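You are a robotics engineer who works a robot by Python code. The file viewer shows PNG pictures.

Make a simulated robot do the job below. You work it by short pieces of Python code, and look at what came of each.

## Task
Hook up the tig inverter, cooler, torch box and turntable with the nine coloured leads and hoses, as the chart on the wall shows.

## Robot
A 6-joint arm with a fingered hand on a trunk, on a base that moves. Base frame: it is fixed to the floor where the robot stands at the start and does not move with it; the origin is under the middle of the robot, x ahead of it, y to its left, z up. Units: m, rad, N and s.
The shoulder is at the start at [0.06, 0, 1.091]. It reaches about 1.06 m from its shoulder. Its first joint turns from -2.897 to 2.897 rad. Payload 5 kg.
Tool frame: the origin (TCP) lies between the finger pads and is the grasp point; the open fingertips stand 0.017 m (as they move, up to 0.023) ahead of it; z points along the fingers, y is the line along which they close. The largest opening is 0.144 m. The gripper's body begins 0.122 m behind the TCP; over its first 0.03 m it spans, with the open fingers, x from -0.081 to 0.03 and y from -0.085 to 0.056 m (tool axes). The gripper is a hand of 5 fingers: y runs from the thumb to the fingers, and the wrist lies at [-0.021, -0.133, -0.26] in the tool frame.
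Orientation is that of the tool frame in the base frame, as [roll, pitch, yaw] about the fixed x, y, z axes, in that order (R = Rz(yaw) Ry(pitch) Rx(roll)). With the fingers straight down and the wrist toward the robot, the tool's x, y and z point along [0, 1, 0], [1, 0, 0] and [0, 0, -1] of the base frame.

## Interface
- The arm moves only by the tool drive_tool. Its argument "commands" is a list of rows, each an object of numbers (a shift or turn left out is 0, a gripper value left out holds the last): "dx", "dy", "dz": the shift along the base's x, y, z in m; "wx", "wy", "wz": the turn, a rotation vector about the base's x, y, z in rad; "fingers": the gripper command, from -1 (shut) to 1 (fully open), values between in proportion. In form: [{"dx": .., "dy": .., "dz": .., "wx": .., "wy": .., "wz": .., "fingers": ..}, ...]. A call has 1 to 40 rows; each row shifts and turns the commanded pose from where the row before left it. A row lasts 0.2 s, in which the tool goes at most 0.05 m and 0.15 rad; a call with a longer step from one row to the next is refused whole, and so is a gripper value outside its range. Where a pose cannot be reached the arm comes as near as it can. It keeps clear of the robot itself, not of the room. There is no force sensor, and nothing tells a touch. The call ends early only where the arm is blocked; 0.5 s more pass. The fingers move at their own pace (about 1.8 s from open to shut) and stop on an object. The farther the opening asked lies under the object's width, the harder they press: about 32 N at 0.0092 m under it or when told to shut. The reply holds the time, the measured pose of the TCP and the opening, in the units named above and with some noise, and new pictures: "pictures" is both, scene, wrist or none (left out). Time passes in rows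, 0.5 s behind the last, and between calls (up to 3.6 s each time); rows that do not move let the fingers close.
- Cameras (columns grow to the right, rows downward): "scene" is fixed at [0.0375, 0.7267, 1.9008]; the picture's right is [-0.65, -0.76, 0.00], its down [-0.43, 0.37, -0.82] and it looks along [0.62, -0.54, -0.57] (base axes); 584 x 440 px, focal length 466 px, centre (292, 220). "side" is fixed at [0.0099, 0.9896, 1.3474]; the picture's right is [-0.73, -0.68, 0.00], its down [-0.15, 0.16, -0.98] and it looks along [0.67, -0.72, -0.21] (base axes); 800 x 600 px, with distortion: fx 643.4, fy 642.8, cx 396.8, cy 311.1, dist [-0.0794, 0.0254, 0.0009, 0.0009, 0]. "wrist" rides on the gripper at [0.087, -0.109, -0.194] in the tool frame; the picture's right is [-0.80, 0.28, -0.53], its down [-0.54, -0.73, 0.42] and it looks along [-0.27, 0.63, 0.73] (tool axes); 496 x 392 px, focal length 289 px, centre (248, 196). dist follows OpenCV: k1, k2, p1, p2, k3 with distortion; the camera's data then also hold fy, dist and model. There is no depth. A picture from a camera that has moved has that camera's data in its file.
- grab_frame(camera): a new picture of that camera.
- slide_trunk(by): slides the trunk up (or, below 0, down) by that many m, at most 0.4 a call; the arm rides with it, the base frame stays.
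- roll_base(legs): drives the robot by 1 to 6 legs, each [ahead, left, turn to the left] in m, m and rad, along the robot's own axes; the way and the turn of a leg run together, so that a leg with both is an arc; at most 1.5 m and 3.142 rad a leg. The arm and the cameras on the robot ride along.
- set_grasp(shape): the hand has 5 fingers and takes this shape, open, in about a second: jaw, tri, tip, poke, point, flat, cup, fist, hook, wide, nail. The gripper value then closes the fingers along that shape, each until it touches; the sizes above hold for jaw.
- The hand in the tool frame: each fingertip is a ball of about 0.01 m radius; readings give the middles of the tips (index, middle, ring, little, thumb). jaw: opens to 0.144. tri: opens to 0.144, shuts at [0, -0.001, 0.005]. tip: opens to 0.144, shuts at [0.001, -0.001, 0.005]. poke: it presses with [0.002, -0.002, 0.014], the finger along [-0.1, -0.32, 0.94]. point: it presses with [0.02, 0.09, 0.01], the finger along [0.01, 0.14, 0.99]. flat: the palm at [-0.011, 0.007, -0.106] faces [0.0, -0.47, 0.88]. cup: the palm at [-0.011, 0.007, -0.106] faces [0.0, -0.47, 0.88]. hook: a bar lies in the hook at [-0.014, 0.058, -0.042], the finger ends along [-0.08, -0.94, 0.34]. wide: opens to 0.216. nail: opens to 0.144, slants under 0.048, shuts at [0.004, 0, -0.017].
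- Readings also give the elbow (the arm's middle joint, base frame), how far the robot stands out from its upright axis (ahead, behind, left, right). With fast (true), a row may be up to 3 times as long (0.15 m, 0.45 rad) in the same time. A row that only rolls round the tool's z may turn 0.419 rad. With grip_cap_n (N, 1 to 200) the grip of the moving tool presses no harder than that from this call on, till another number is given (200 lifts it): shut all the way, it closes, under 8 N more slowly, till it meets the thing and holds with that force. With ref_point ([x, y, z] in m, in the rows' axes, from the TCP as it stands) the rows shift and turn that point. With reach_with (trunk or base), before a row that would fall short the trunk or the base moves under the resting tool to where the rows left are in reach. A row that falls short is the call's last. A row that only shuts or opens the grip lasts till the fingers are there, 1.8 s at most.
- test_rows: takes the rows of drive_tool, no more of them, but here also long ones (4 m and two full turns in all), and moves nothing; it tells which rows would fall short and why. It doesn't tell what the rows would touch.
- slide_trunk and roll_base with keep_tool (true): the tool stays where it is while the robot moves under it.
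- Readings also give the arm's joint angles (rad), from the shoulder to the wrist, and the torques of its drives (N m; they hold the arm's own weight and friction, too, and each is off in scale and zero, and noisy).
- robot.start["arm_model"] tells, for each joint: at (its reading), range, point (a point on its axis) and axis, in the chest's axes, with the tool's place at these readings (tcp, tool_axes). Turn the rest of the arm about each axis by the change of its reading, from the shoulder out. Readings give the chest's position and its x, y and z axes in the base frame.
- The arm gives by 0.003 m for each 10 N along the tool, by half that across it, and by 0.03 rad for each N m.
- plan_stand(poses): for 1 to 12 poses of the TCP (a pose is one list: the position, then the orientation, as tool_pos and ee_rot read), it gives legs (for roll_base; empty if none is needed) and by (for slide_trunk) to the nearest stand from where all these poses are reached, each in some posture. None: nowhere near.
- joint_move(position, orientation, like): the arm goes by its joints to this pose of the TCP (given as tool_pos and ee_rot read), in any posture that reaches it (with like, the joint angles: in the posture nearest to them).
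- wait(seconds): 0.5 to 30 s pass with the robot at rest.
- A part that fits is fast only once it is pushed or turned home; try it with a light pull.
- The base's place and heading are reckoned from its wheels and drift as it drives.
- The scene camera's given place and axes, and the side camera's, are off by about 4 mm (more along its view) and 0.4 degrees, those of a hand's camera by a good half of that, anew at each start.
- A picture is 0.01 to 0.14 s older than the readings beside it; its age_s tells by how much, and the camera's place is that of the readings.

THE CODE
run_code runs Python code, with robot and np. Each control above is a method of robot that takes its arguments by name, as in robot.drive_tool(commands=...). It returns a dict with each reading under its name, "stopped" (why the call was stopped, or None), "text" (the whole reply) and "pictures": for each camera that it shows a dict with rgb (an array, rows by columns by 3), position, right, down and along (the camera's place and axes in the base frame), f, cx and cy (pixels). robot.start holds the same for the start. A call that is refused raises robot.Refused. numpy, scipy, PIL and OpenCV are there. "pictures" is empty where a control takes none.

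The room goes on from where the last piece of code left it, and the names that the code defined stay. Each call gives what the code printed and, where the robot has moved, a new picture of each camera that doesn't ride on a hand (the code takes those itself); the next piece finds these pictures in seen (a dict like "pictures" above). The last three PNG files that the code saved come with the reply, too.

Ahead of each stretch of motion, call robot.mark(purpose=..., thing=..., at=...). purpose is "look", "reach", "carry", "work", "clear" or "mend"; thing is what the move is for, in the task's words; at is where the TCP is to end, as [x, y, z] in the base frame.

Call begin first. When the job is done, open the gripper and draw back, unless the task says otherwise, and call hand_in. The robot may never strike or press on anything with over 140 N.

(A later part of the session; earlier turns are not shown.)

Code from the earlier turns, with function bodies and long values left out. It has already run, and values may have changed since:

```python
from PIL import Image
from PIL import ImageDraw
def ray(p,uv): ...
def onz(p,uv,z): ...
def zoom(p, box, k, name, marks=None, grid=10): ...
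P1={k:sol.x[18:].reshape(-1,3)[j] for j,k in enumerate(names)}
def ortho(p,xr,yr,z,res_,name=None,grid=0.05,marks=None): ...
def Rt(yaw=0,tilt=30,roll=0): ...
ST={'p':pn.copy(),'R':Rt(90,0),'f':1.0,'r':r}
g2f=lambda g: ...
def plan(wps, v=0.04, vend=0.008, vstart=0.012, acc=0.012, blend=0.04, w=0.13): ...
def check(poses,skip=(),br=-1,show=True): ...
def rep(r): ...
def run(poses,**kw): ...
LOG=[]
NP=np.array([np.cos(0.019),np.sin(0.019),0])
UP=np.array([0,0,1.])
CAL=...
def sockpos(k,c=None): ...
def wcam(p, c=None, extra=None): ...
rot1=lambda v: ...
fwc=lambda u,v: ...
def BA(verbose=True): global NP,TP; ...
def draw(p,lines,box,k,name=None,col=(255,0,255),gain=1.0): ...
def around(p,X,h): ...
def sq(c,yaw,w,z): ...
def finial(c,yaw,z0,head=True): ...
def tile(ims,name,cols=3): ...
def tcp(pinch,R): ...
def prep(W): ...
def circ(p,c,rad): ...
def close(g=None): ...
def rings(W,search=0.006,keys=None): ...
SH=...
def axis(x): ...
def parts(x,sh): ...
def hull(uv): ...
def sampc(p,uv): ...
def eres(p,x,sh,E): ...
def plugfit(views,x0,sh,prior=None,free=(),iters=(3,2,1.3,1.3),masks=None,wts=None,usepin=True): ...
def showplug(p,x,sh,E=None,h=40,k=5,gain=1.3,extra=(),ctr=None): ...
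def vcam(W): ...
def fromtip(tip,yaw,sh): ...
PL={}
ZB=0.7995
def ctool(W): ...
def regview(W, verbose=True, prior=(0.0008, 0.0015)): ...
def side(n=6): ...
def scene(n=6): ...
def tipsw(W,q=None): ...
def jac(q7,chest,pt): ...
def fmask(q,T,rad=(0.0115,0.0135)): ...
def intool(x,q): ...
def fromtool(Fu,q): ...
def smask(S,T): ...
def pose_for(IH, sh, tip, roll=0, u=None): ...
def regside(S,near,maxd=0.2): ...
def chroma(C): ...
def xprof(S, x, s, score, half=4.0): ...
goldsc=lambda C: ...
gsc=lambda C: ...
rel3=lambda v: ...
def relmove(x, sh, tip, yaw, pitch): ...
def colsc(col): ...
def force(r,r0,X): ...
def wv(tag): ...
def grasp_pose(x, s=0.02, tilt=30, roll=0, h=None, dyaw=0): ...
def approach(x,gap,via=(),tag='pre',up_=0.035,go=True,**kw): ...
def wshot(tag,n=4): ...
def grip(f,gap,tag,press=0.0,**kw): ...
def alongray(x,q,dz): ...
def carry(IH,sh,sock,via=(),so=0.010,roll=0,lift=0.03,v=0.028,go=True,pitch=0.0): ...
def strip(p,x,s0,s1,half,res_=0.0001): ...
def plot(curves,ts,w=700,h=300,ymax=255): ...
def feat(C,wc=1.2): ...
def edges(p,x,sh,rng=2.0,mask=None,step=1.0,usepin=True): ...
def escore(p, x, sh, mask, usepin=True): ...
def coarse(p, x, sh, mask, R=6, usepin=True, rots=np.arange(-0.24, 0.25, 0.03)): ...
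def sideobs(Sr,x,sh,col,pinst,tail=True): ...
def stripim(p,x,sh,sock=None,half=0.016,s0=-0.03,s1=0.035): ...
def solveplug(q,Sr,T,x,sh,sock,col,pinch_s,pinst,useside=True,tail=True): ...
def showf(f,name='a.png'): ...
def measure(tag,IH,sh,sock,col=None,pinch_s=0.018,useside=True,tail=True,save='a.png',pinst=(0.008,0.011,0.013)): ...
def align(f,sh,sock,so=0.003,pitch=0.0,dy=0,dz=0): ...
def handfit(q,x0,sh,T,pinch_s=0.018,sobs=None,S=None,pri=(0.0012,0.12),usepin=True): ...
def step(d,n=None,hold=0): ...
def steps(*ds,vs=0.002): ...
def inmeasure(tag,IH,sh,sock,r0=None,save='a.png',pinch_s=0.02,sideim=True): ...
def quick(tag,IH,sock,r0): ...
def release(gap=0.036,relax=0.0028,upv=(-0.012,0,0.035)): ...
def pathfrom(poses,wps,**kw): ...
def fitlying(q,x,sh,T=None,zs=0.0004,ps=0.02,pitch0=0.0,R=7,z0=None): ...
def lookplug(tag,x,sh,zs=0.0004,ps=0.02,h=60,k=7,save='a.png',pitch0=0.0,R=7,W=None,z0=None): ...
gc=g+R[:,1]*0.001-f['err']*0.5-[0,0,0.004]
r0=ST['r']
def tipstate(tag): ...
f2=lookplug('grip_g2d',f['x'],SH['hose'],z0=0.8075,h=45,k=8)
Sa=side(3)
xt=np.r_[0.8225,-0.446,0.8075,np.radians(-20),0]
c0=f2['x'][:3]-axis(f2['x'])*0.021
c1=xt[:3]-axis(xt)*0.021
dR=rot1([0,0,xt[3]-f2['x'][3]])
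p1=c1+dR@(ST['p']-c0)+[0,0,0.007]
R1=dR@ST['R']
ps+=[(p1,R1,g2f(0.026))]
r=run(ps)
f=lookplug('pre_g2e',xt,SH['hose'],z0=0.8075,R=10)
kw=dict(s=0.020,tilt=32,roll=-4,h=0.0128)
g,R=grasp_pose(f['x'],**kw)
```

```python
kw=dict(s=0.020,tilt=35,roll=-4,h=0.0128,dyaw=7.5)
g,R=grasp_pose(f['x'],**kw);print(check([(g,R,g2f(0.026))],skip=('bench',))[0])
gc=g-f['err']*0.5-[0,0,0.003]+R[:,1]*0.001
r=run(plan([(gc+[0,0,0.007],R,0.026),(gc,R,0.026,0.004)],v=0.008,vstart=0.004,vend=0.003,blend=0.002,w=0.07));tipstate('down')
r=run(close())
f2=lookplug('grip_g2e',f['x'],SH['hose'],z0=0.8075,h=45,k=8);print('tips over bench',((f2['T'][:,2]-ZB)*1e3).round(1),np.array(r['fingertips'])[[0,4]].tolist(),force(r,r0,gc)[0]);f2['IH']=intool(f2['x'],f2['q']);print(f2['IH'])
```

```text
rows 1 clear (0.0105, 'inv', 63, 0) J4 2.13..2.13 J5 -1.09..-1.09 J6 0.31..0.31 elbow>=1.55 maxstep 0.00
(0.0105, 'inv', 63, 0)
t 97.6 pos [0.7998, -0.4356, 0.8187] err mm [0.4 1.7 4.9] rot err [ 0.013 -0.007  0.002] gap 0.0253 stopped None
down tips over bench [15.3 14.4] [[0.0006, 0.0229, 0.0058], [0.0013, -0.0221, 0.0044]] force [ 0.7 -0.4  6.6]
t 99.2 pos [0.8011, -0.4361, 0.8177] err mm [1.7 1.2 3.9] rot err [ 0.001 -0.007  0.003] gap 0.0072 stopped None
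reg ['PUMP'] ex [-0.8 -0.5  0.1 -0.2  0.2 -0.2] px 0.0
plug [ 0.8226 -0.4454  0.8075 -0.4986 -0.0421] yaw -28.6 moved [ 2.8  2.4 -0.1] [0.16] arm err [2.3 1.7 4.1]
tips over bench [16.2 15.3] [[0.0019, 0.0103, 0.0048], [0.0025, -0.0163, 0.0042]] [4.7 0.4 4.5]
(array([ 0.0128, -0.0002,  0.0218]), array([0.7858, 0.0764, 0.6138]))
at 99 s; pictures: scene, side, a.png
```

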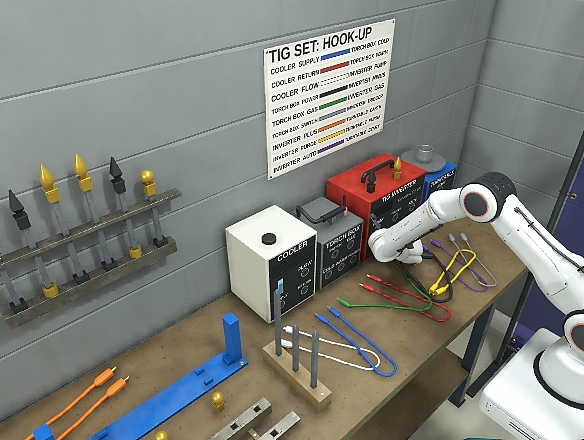

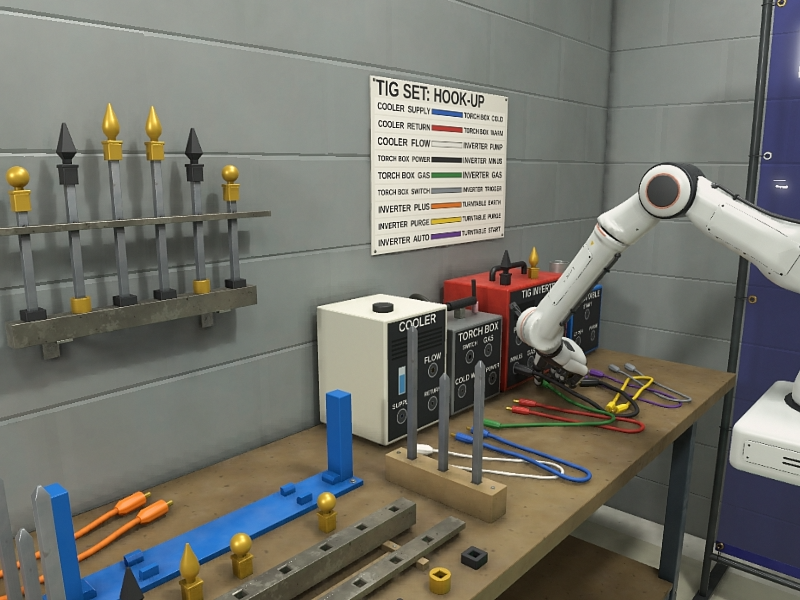

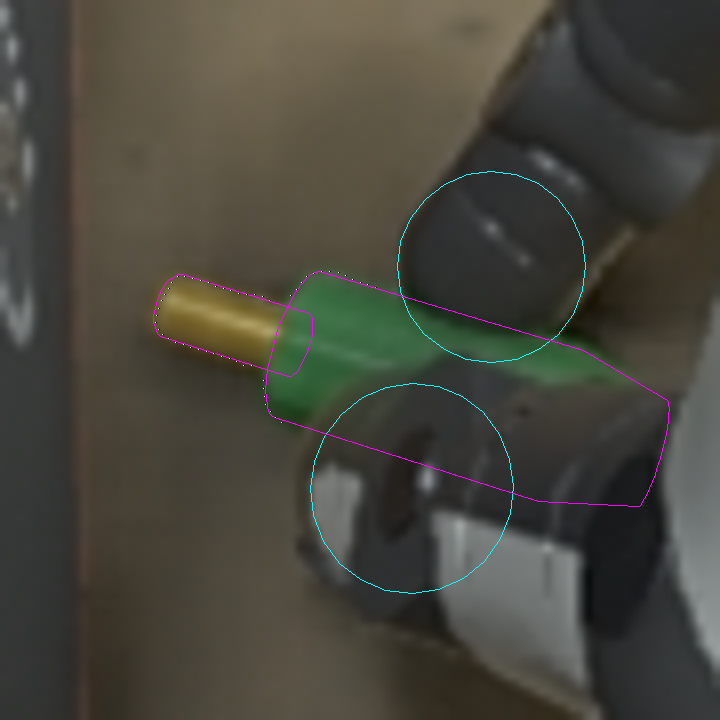

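```python
kw=dict(s=0.020,tilt=33,roll=1.2,h=0.0143,dyaw=4)
xg=f2['x'].copy();xg[3]=np.radians(-30)
g,R=grasp_pose(xg,**kw);print(check([(g,R,g2f(0.026))],skip=('bench',))[0])
gc=g-[0.001,0.001,0.0035]
ps=[(ST['p']+[0,0,0.004],ST['R'].copy(),g2f(0.026))]*3
ps=pathfrom(ps,[(gc+[0,0,0.007],R,0.026),(gc,R,0.026,0.004)],v=0.008,vstart=0.004,vend=0.003,blend=0.002,w=0.07)
r=run(ps);tipstate('down')
r=run(close(),grip_cap_n=6)
f2=lookplug('grip_g2f',xg,SH['hose'],z0=0.8075,h=45,k=8);print('tips over bench',((f2['T'][:,2]-ZB)*1e3).round(1),np.array(r['fingertips'])[[0,4]].tolist(),force(r,r0,gc)[0]);f2['IH']=intool(f2['x'],f2['q']);print(f2['IH'])
```

```text
rows 1 clear (0.0024, 'inv', 64, 0) J4 2.22..2.22 J5 -1.02..-1.02 J6 0.21..0.21 elbow>=1.53 maxstep 0.00
(0.0024, 'inv', 64, 0)
t 101.1 pos [0.8002, -0.4352, 0.8185] err mm [-1.2 -0.1  5.3] rot err [-0.001  0.     0.002] gap 0.024 stopped None
down tips over bench [15.3 15.8] [[0.0009, 0.0232, 0.0055], [0.0007, -0.0252, 0.0059]] force [ 1.  -0.6  4.7]
t 101.8 pos [0.8006, -0.4349, 0.8181] err mm [-0.8  0.2  4.9] rot err [-0.001  0.     0.001] gap 0.0074 stopped None
reg ['PUMP'] ex [-0.5 -0.6  0.1 -0.2  0.1 -0.1] px 0.0
plug [ 0.8216 -0.4444  0.8075 -0.5299 -0.0465] yaw -30.4 moved [-0.9  1.1  0.1] [0.22] arm err [-0.1  1.6  4.8]
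tips over bench [14.3 14.3] [[0.0007, 0.0138, 0.0052], [0.0001, -0.0182, 0.0056]] [ 1.4 -0.1  4.5]
(array([0.0135, 0.001 , 0.0214]), array([0.8101, 0.0777, 0.5811]))
at 102 s; pictures: scene, side, a.png
```

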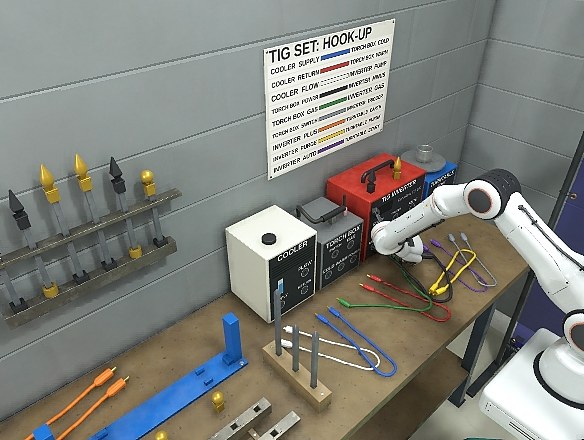

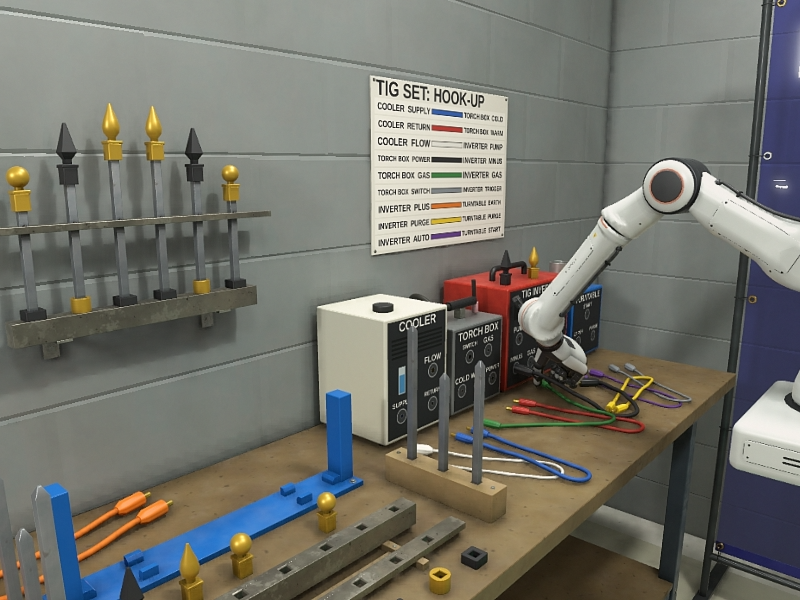

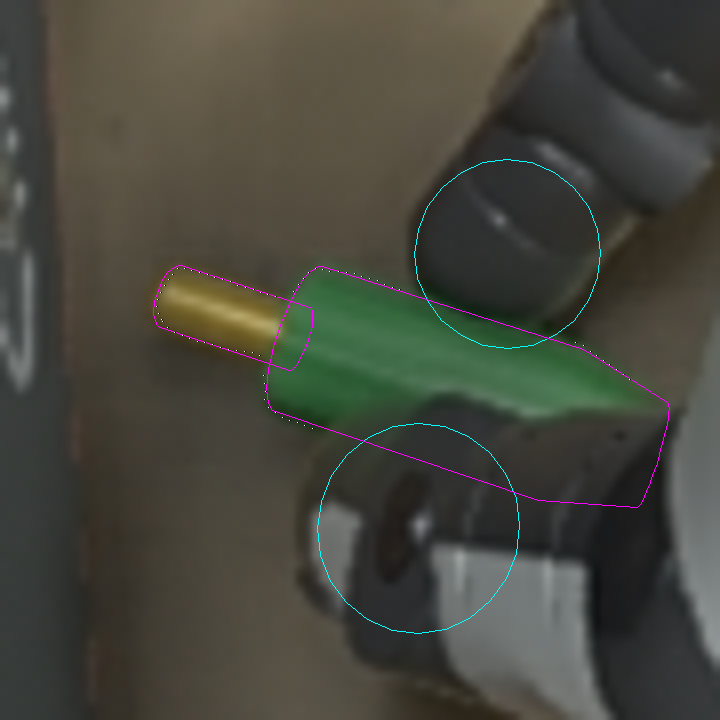

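```python
IH=f2['IH']
robot.mark(purpose='carry',thing='green hose plug to INVERTER GAS',at=list(P1['IGAS']+[-0.025,0,0.012]))
r=run(plan([(ST['p']+[0,0,0.009],None,None)],v=0.003,vstart=0.003,vend=0.003));print(np.array(r['fingertips'])[[0,4]].tolist())
pS,RS=pose_for(IH,SH['hose'],P1['IGAS']-NP*0.009,roll=2,u=axis(np.r_[0,0,0,CAL['ang']+0.03,-0.07]))
ps=plan([(ST['p']+[-0.008,0.002,0.016],None,None,0.008),(pS-NP*0.012-UP*0.004,RS,None,0.012),(pS-NP*0.007,RS,None,0.006),(pS,RS,None,0.004)],v=0.02,vstart=0.004,vend=0.003,w=0.1);check(ps[1:])
r=run(ps,grip_cap_n=200)
f=measure('so_IGAS3',IH,SH['hose'],'IGAS','green',pinch_s=0.022)
```

```text
t 102.9 pos [0.8004, -0.4366, 0.8244] err mm [-1.  -1.5  2.2] rot err [-0.002 -0.001 -0.   ] gap 0.0093 stopped None
[[0.0007, 0.0138, 0.0052], [0.0006, -0.0158, 0.0038]]
rows 14 clear (0.0096, 'inv', 64, 0) J4 1.43..2.23 J5 -1.02..-0.49 J6 0.06..0.21 elbow>=1.57 maxstep 0.10
t 106.3 pos [0.797, -0.436, 0.8723] err mm [-0.6  1.1  1.3] rot err [-0.001  0.004 -0.004] gap 0.006 stopped None
frames differ [35. 34. 29. 26.  0.]
reg ['MINUS', 'IGAS', 'IPURGE', 'PUMP', 'TRIGGER', 'AUTO'] ex [ 0.2  0.6 -1.7  0.8  0.3  0.6] px 0.06
wrist only [-9.  -1.6  1.4] [-3.8 -1.8] [0.08] 49.7
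with side  [-9.  -0.4  4.3] [-1.9  2.8] [0.09] 50.6 [-0.06, 0.07, 0.07, -0.36]
tool tilt 31.8 fingers [[0.0017, 0.0132, 0.0061], [0.0021, -0.0133, 0.0051]] arm err [-0.6  0.3  0.1]
at 108 s; pictures: scene, side, a.png
```

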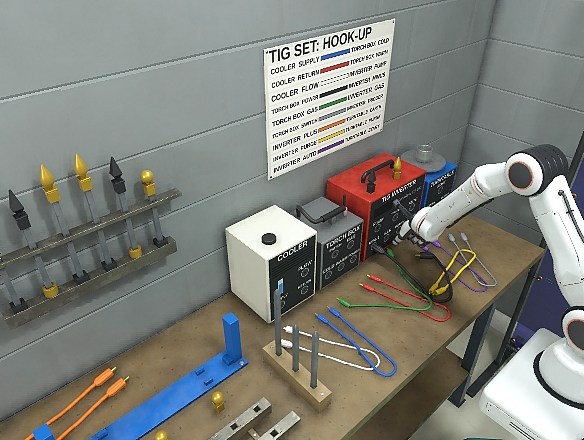

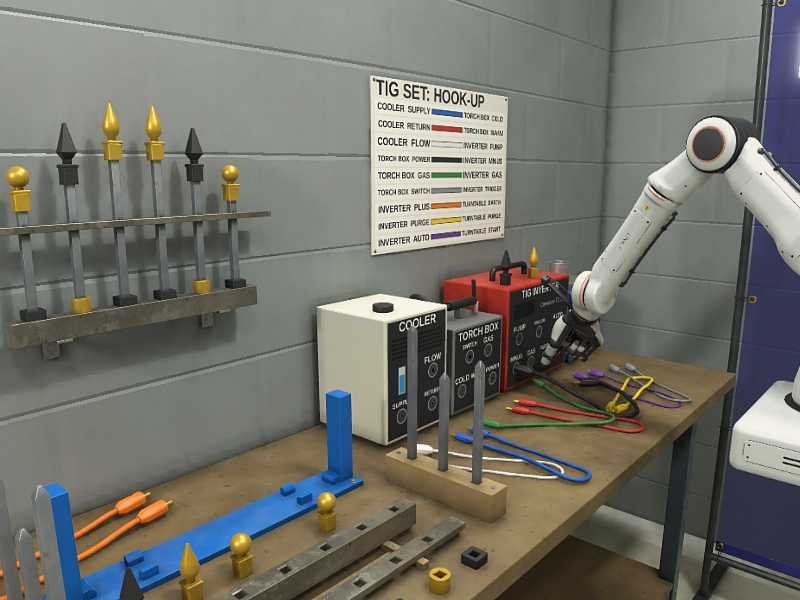

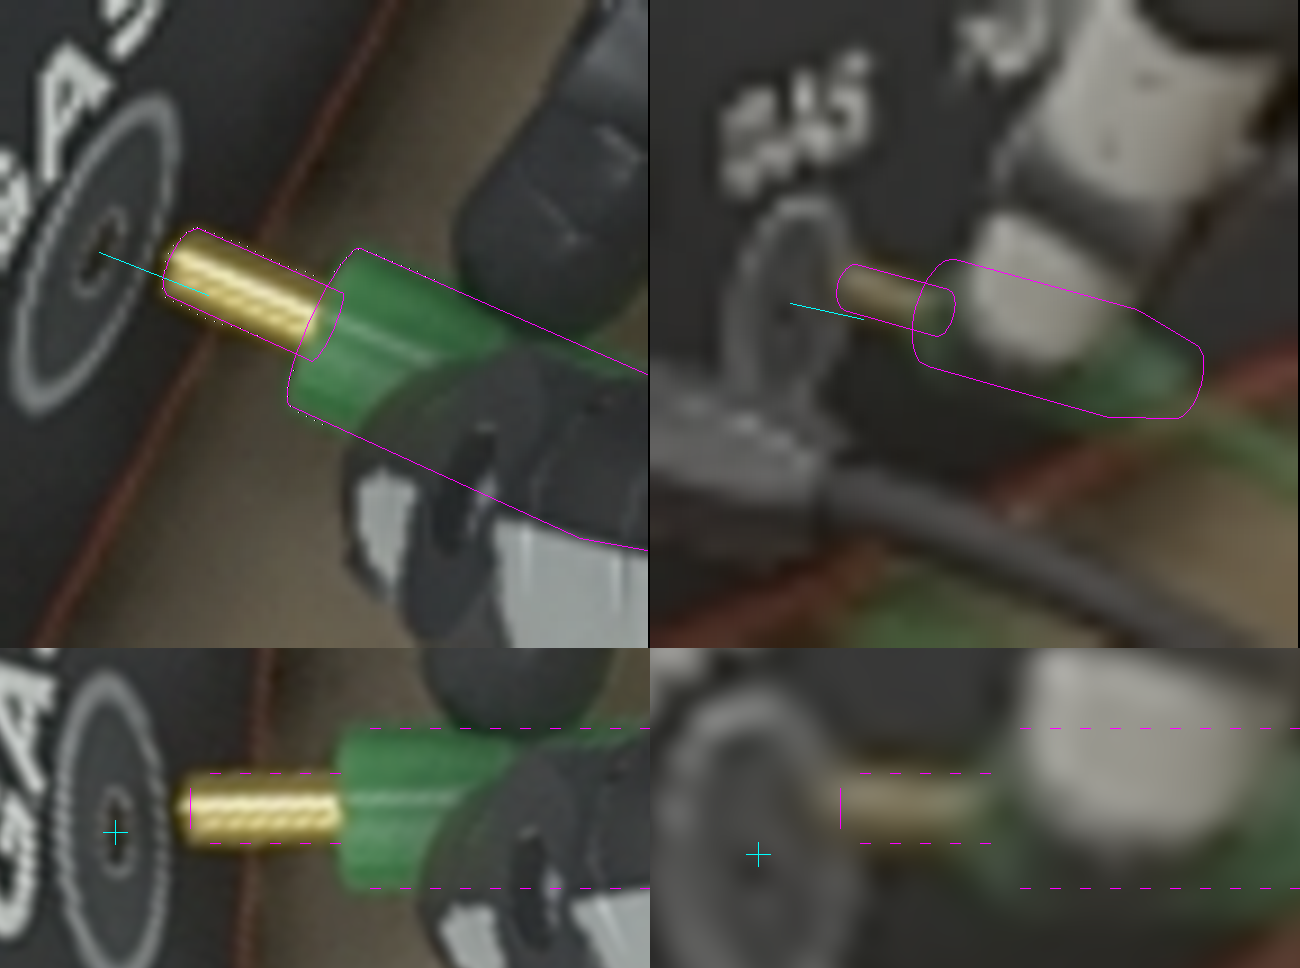

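```python
W=wshot('after_drop3');prep(W);q=regview(W)
fg=fitlying(q,np.r_[0.822,-0.44,0.8075,np.radians(-30),0],SH['hose'],None,R=12);print(fg['x'],np.degrees(fg['x'][3]),fg['rms']);PL['g2']=fg['x']
Ca=scene();Sa=side();ortho(Ca,(0.42,0.9),(-0.8,0.0),0.806,0.0006,'a.png');zoom(Sa,(480,330,700,450),6,'b.png')
LG={W['tag']:W for W in LOG};qn=wv('nail28');ptn,Rn=ctool(qn)
def wtool(uv,k,val):
    o,v=ray(qn,uv);o=Rn.T@(o-ptn);v=Rn.T@v;return (o+v*(val-o[k])/v[k]).round(4)
zz=lambda u,v:(170+u/5,150+v/5)
print('index',wtool(zz(455,358),0,0.004),'nail end',wtool(zz(435,428),0,0.004),'thumb',wtool(zz(372,648),0,0.002),'end',wtool(zz(378,575),0,0.002),'IP side',wtool(zz(280,840),0,0.012))
Sn=CAL['Scam']
def stool(uv,k,val):
    o,v=ray(Sn,uv);o=Rn.T@(o-ptn);v=Rn.T@v;return (o+v*(val-o[k])/v[k]).round(4)
for y in(0.035,0.042,0.05):
    k=stool((505+958/12,300+715/12),1,y);print('knuckle bottom',k,[round(float((Rt(0,t)@(k-[0.003,0,-0.017]))[2]*1e3),1) for t in(24,27,30)])
print('thumb IP',stool((505+425/12,300+640/12),0,0.002),'MCP',stool((505+495/12,300+480/12),0,0.004))
```

```text
reg ['MINUS', 'IGAS', 'IPURGE', 'PUMP', 'TRIGGER', 'AUTO'] ex [ 0.3  0.6 -1.7  0.8  0.6  0.5] px 0.06
[ 0.8267 -0.4362  0.8077 -0.5252 -0.0096] -30.092108246784633 [0.16]
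index [ 0.004   0.0275 -0.0153] nail end [ 0.004   0.0128 -0.0162] thumb [ 0.002  -0.0245 -0.0144] end [ 0.002  -0.0108 -0.0086] IP side [ 0.012  -0.0584 -0.0269]
knuckle bottom [-0.0652  0.035  -0.0451] [-2.1, -5.9, -9.8]
knuckle bottom [-0.0613  0.042  -0.0396] [-5.5, -9.1, -12.6]
knuckle bottom [-0.0569  0.05   -0.0332] [-9.6, -12.8, -15.9]
thumb IP [ 0.002  -0.0468 -0.0164] MCP [ 0.004  -0.0518 -0.0626]
at 108 s; pictures: a.png, b.png
```

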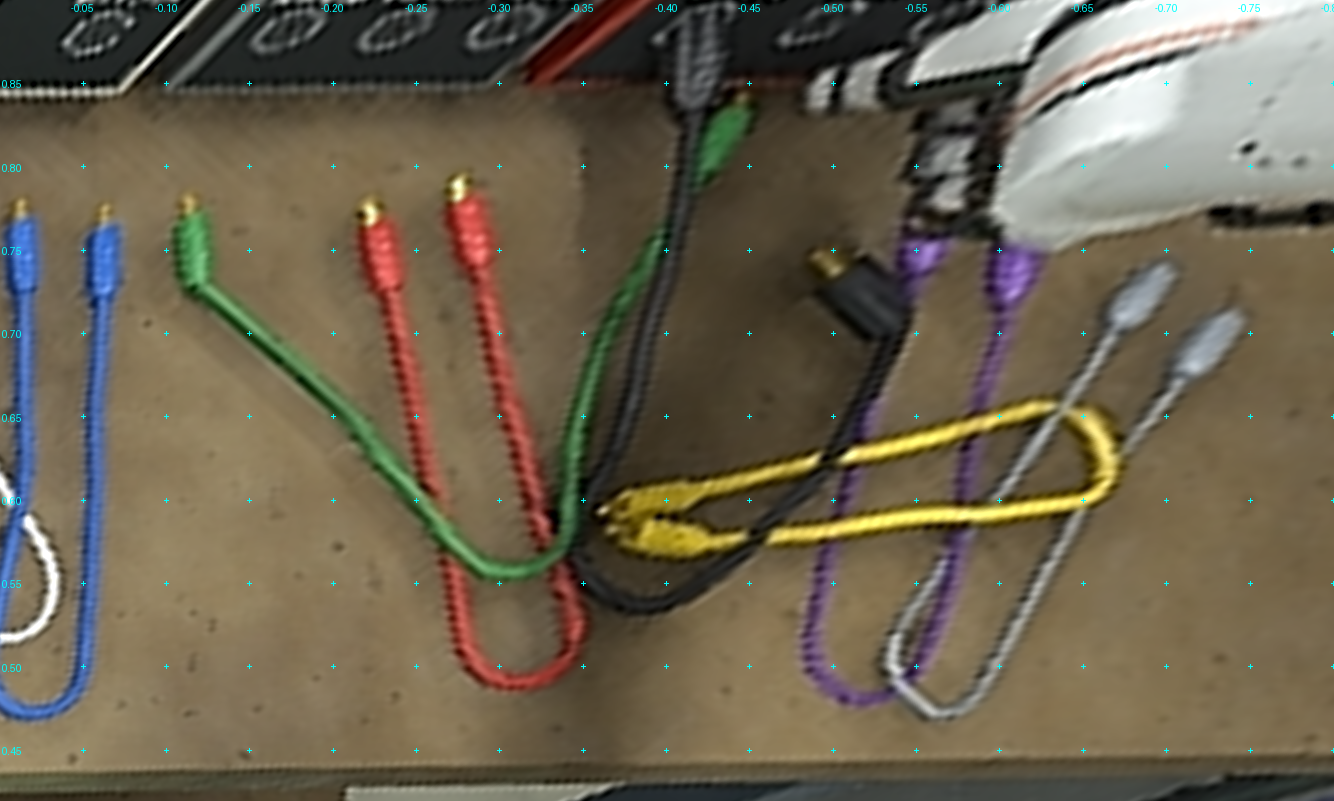

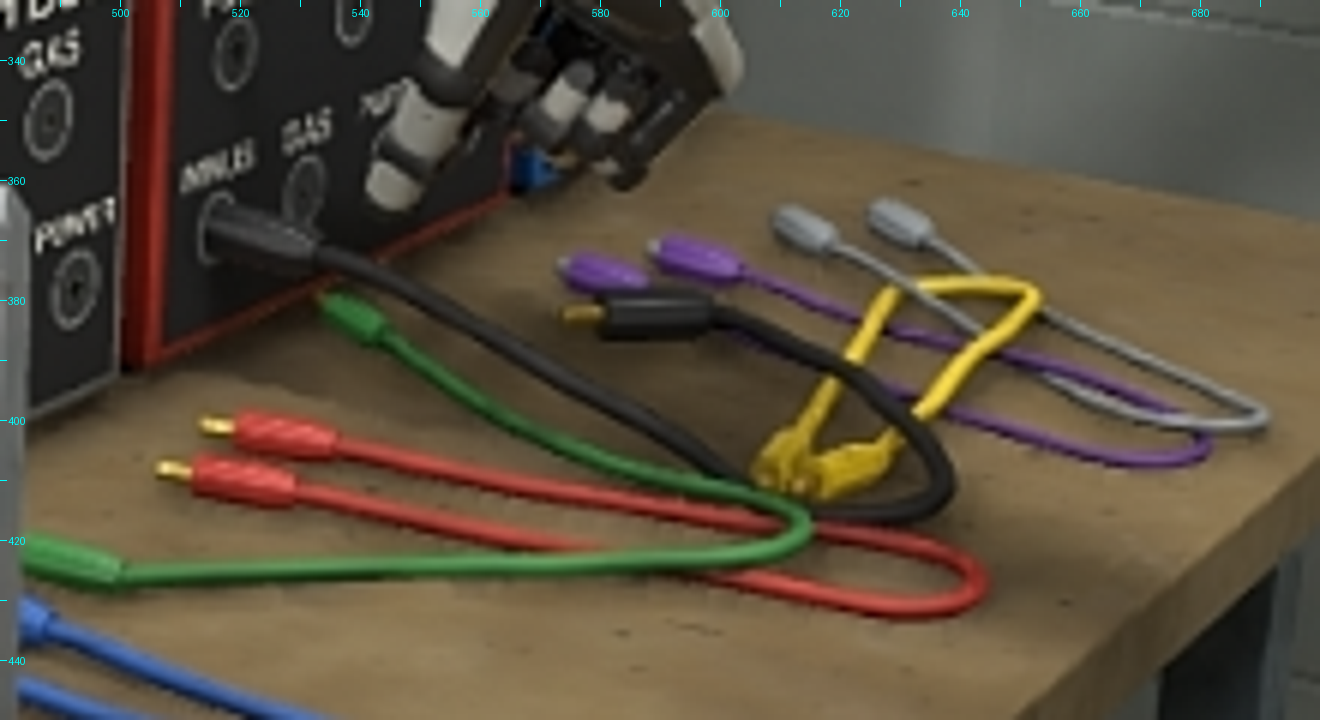

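```python
ims=[]
for t in['grip_g2','lift_g2','so_IGAS','near_IGAS','grip_g2c','so_IGAS2f','so_IGAS2','grip_g2f','so_IGAS3f','so_IGAS3']:
    W=LG[t.rstrip('f') if t.startswith('so_IGAS') else t];rgb=np.asarray(W['first']['rgb']) if t.startswith('so_IGAS') and t.endswith('f') else W['rgb']
    im=Image.fromarray((255*(rgb/255.)**0.7).astype(np.uint8)).crop((190,225,275,305)).resize((425,400),Image.BICUBIC);d=ImageDraw.Draw(im);d.text((3,3),t)
    for g_ in range(0,425,50):d.line([(g_,0),(g_,400)],fill=(90,90,200),width=1);d.line([(0,g_),(425,g_)],fill=(90,90,200),width=1)
    ims.append(im)
tile(ims,'a.png',4)
```

```text
at 108 s; pictures: a.png
```

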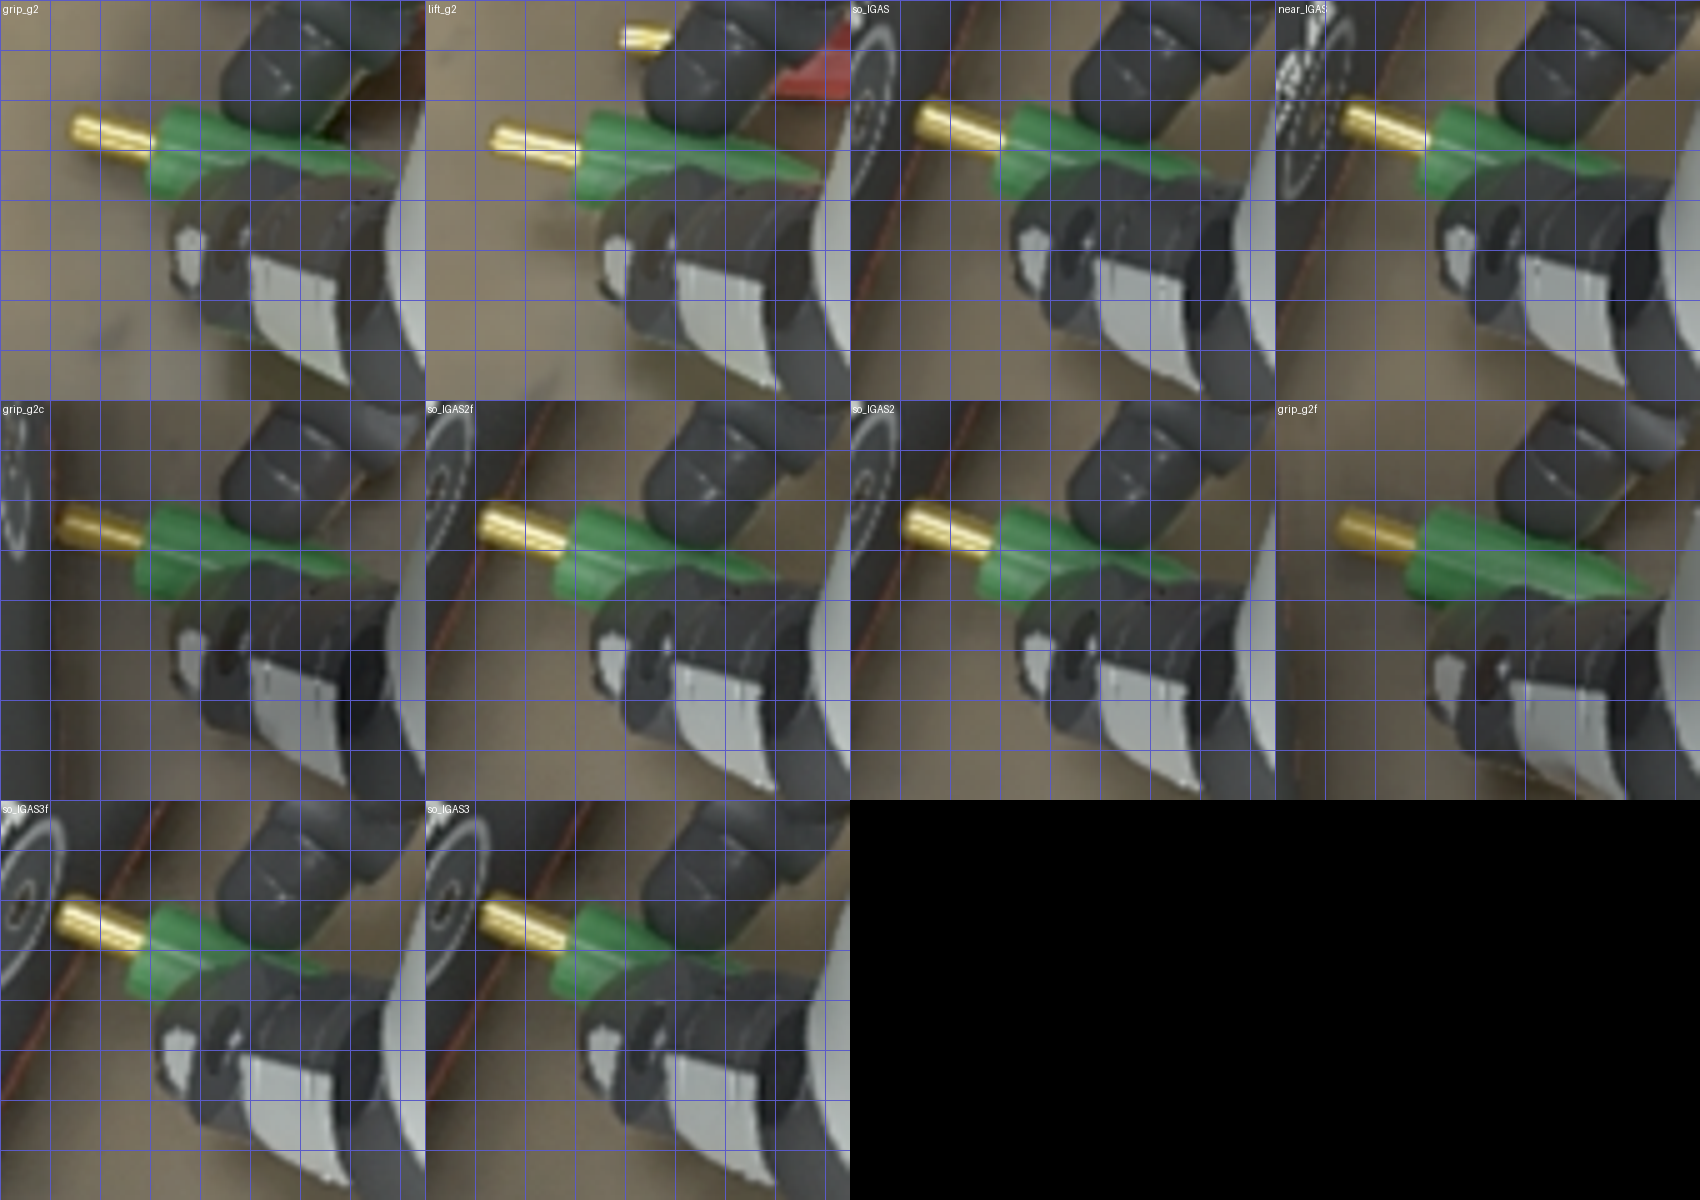

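```python
import inspect
names=[k for k,v in globals().items() if callable(v) and getattr(v,'__module__',None) in (None,'__main__',globals().get('__name__'))]
S=side();C=scene()
Image.fromarray(S['rgb']).resize((1200,900),Image.BICUBIC).save('a.png')
ortho(C,(0.42,0.9),(-0.85,0.25),ZB+0.005,0.0008,'b.png')
W=wshot('c1');prep(W)
Image.fromarray(W['rgb']).resize((992,784),Image.BICUBIC).save('c.png')
```

```text
at 108 s; pictures: a.png, b.png, c.png
```

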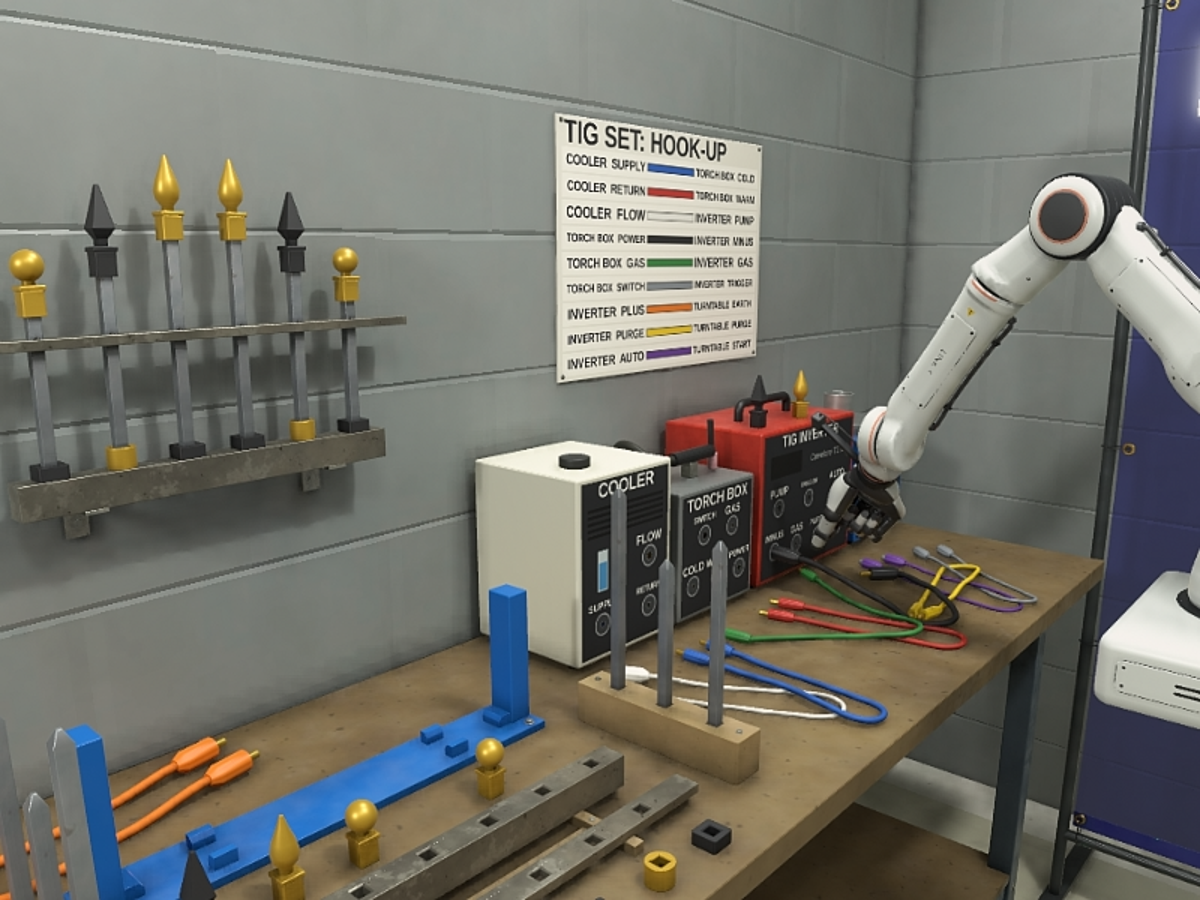

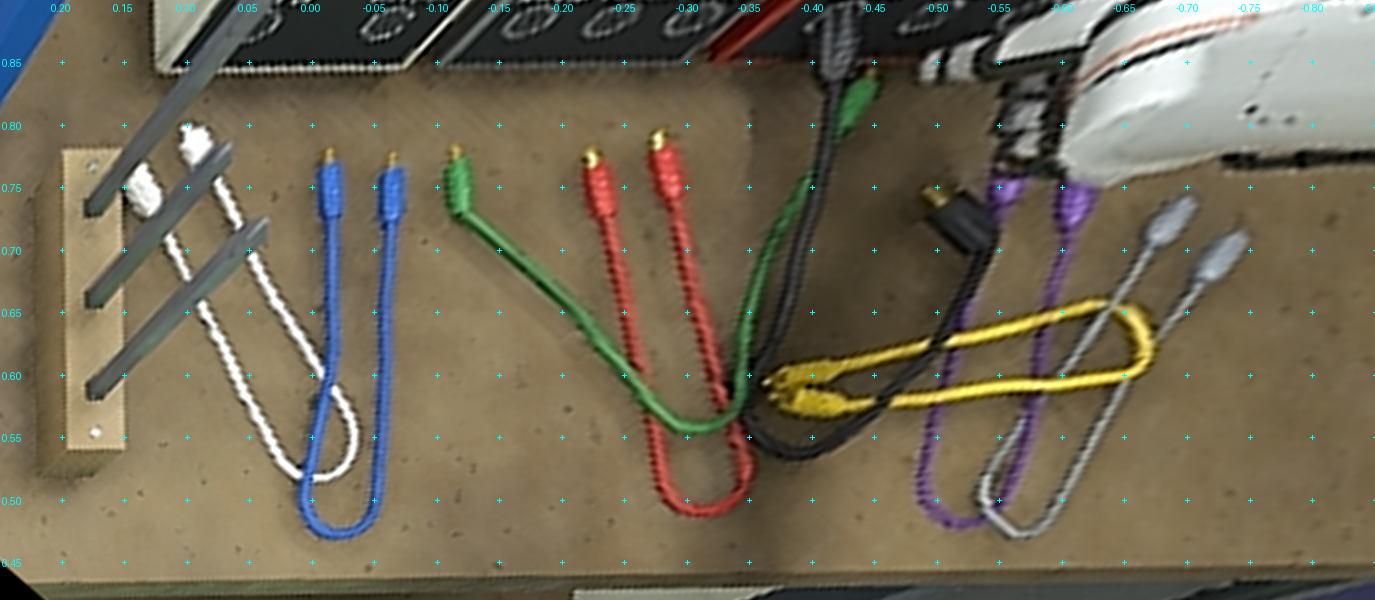

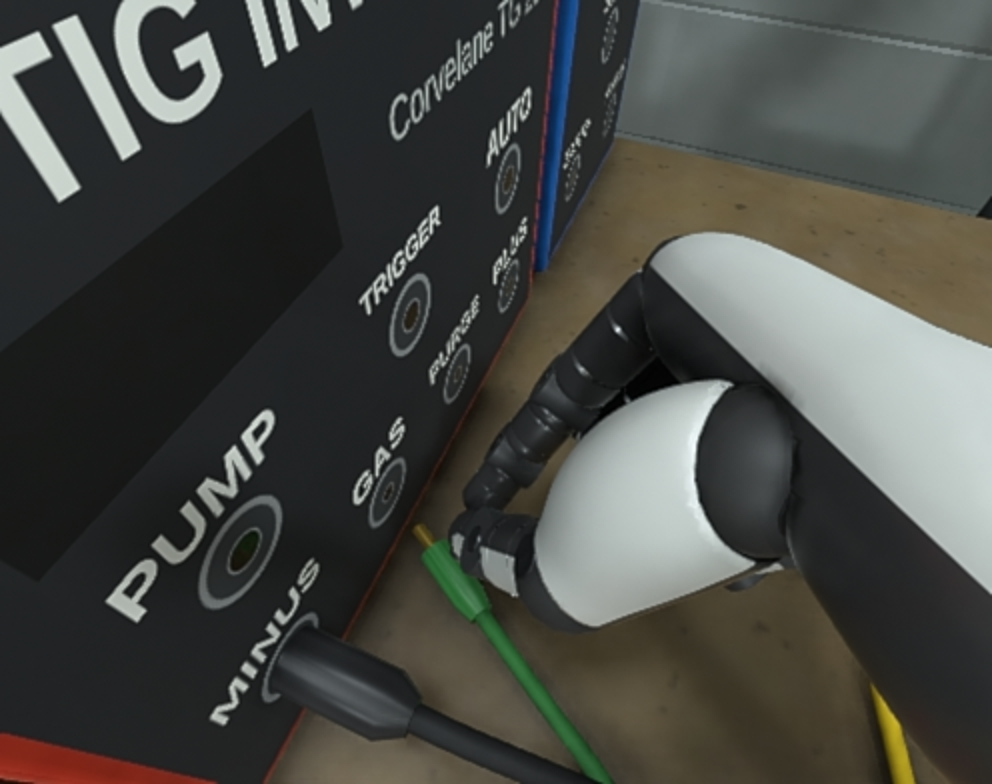

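```python
for i,p in enumerate(LOG): print(i,p['tag'],p['r'].get('time'),p['r'].get('finger_gap'),np.array(p['r']['fingertips'])[[0,4]].tolist())
print(ST['r']['text'])
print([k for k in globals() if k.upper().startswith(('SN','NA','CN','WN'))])
```

```text
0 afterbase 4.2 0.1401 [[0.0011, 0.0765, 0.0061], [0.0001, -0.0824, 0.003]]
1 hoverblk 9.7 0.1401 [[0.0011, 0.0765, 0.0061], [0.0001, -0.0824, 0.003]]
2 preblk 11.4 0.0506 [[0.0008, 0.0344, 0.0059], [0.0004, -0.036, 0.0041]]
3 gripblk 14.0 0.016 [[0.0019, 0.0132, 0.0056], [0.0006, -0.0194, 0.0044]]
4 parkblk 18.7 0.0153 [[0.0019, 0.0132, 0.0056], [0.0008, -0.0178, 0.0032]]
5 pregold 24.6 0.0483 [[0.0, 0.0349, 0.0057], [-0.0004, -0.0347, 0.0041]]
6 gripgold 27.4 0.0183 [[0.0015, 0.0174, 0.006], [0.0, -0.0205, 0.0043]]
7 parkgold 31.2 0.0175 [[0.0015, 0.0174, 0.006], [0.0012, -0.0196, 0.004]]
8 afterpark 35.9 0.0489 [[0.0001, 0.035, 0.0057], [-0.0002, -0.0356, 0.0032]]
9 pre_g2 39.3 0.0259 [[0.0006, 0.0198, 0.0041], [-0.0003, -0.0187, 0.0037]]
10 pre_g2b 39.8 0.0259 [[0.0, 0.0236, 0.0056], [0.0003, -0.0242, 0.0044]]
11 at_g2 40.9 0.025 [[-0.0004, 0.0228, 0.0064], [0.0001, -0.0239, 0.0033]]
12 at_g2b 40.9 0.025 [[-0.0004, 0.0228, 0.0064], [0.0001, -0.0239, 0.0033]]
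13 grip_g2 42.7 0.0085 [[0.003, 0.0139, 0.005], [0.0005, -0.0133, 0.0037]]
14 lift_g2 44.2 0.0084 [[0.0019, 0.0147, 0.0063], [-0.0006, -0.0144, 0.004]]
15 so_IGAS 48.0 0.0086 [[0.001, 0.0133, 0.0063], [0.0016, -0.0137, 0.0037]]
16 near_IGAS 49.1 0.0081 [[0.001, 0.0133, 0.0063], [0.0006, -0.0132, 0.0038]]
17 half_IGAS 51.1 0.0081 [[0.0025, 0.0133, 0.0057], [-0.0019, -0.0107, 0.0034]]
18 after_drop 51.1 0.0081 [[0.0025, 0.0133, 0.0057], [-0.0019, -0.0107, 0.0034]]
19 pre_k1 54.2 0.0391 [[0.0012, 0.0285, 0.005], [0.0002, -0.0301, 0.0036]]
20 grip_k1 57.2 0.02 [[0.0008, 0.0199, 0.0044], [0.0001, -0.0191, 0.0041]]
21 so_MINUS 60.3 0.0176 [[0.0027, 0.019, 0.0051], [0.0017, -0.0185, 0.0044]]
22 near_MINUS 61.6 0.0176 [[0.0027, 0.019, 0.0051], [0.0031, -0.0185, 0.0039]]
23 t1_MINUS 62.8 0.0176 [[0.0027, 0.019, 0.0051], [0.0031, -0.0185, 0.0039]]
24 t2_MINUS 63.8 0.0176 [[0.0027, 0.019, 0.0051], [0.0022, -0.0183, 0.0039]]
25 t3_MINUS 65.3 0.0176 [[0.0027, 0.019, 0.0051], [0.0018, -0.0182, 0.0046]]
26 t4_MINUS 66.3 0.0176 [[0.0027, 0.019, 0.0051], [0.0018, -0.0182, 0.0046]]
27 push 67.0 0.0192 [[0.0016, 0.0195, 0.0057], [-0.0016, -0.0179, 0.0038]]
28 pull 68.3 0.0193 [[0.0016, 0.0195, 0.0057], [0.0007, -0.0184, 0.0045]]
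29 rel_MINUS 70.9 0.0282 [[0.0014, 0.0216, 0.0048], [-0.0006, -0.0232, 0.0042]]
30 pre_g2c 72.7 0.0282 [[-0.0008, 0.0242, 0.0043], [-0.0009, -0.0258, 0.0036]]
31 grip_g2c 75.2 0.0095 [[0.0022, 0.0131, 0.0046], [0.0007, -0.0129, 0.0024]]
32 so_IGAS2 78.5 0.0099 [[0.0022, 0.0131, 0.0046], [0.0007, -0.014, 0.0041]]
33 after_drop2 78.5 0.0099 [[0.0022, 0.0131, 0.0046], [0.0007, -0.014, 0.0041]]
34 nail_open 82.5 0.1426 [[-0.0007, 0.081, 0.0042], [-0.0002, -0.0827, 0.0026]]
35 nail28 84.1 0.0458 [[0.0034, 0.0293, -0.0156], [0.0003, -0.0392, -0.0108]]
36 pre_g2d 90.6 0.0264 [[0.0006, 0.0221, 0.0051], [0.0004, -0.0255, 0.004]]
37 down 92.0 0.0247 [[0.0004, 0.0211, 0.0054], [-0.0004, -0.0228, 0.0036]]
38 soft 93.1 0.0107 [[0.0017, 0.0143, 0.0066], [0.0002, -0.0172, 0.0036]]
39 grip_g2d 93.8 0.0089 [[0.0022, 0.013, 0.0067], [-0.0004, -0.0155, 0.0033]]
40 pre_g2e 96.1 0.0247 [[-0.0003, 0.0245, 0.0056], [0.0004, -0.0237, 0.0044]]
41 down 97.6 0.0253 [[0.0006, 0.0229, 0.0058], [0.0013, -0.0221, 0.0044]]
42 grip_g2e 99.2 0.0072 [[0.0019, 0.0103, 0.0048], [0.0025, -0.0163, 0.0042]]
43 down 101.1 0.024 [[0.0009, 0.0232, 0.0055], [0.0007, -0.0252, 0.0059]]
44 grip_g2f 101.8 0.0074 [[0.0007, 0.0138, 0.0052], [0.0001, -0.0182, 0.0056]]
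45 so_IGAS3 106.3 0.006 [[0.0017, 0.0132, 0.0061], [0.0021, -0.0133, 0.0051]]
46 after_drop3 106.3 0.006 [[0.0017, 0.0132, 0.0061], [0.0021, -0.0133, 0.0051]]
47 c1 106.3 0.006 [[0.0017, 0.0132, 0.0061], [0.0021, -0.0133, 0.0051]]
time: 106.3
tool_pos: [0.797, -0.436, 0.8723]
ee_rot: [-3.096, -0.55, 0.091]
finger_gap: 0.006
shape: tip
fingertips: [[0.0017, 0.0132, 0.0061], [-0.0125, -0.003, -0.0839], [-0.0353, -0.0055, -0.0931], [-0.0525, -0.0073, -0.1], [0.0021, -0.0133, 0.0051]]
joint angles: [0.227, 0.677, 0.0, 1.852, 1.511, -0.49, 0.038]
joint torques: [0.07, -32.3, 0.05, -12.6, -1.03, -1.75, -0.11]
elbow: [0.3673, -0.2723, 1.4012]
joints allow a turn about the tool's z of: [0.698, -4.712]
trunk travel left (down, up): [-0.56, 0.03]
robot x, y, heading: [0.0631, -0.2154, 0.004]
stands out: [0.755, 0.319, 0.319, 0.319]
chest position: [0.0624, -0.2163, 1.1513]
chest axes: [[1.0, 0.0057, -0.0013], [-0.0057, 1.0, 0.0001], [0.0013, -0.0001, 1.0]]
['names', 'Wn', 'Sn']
at 108 s; pictures: none, as the robot has not moved
```

```python
Image.fromarray(LOG[35]['rgb']).resize((992,784),Image.BICUBIC).save('a.png')
print(LOG[35]['r']['fingertips'],LOG[35]['cmd'],LOG[34]['r']['fingertips'])
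q=wcam(LOG[35]);pt,R=ctool(q)
draw(Sn,[],around(Sn,pt+[0,0,0.03],60),8,'b.png')
```

```text
[[0.0034, 0.0293, -0.0156], [-0.0131, -0.0052, -0.0668], [-0.0345, -0.0098, -0.0782], [-0.0514, -0.0122, -0.0882], [0.0003, -0.0392, -0.0108]] (array([ 0.78 , -0.428,  0.89 ]), array([[ 0.8152, -0.2756,  0.5094],
       [-0.2338, -0.9613, -0.1461],
       [ 0.5299,  0.    , -0.848 ]])) [[-0.0007, 0.081, 0.0042], [-0.0131, -0.0052, -0.0668], [-0.0345, -0.0098, -0.0782], [-0.0514, -0.0122, -0.0882], [-0.0002, -0.0827, 0.0026]]
at 108 s; pictures: a.png, b.png
```

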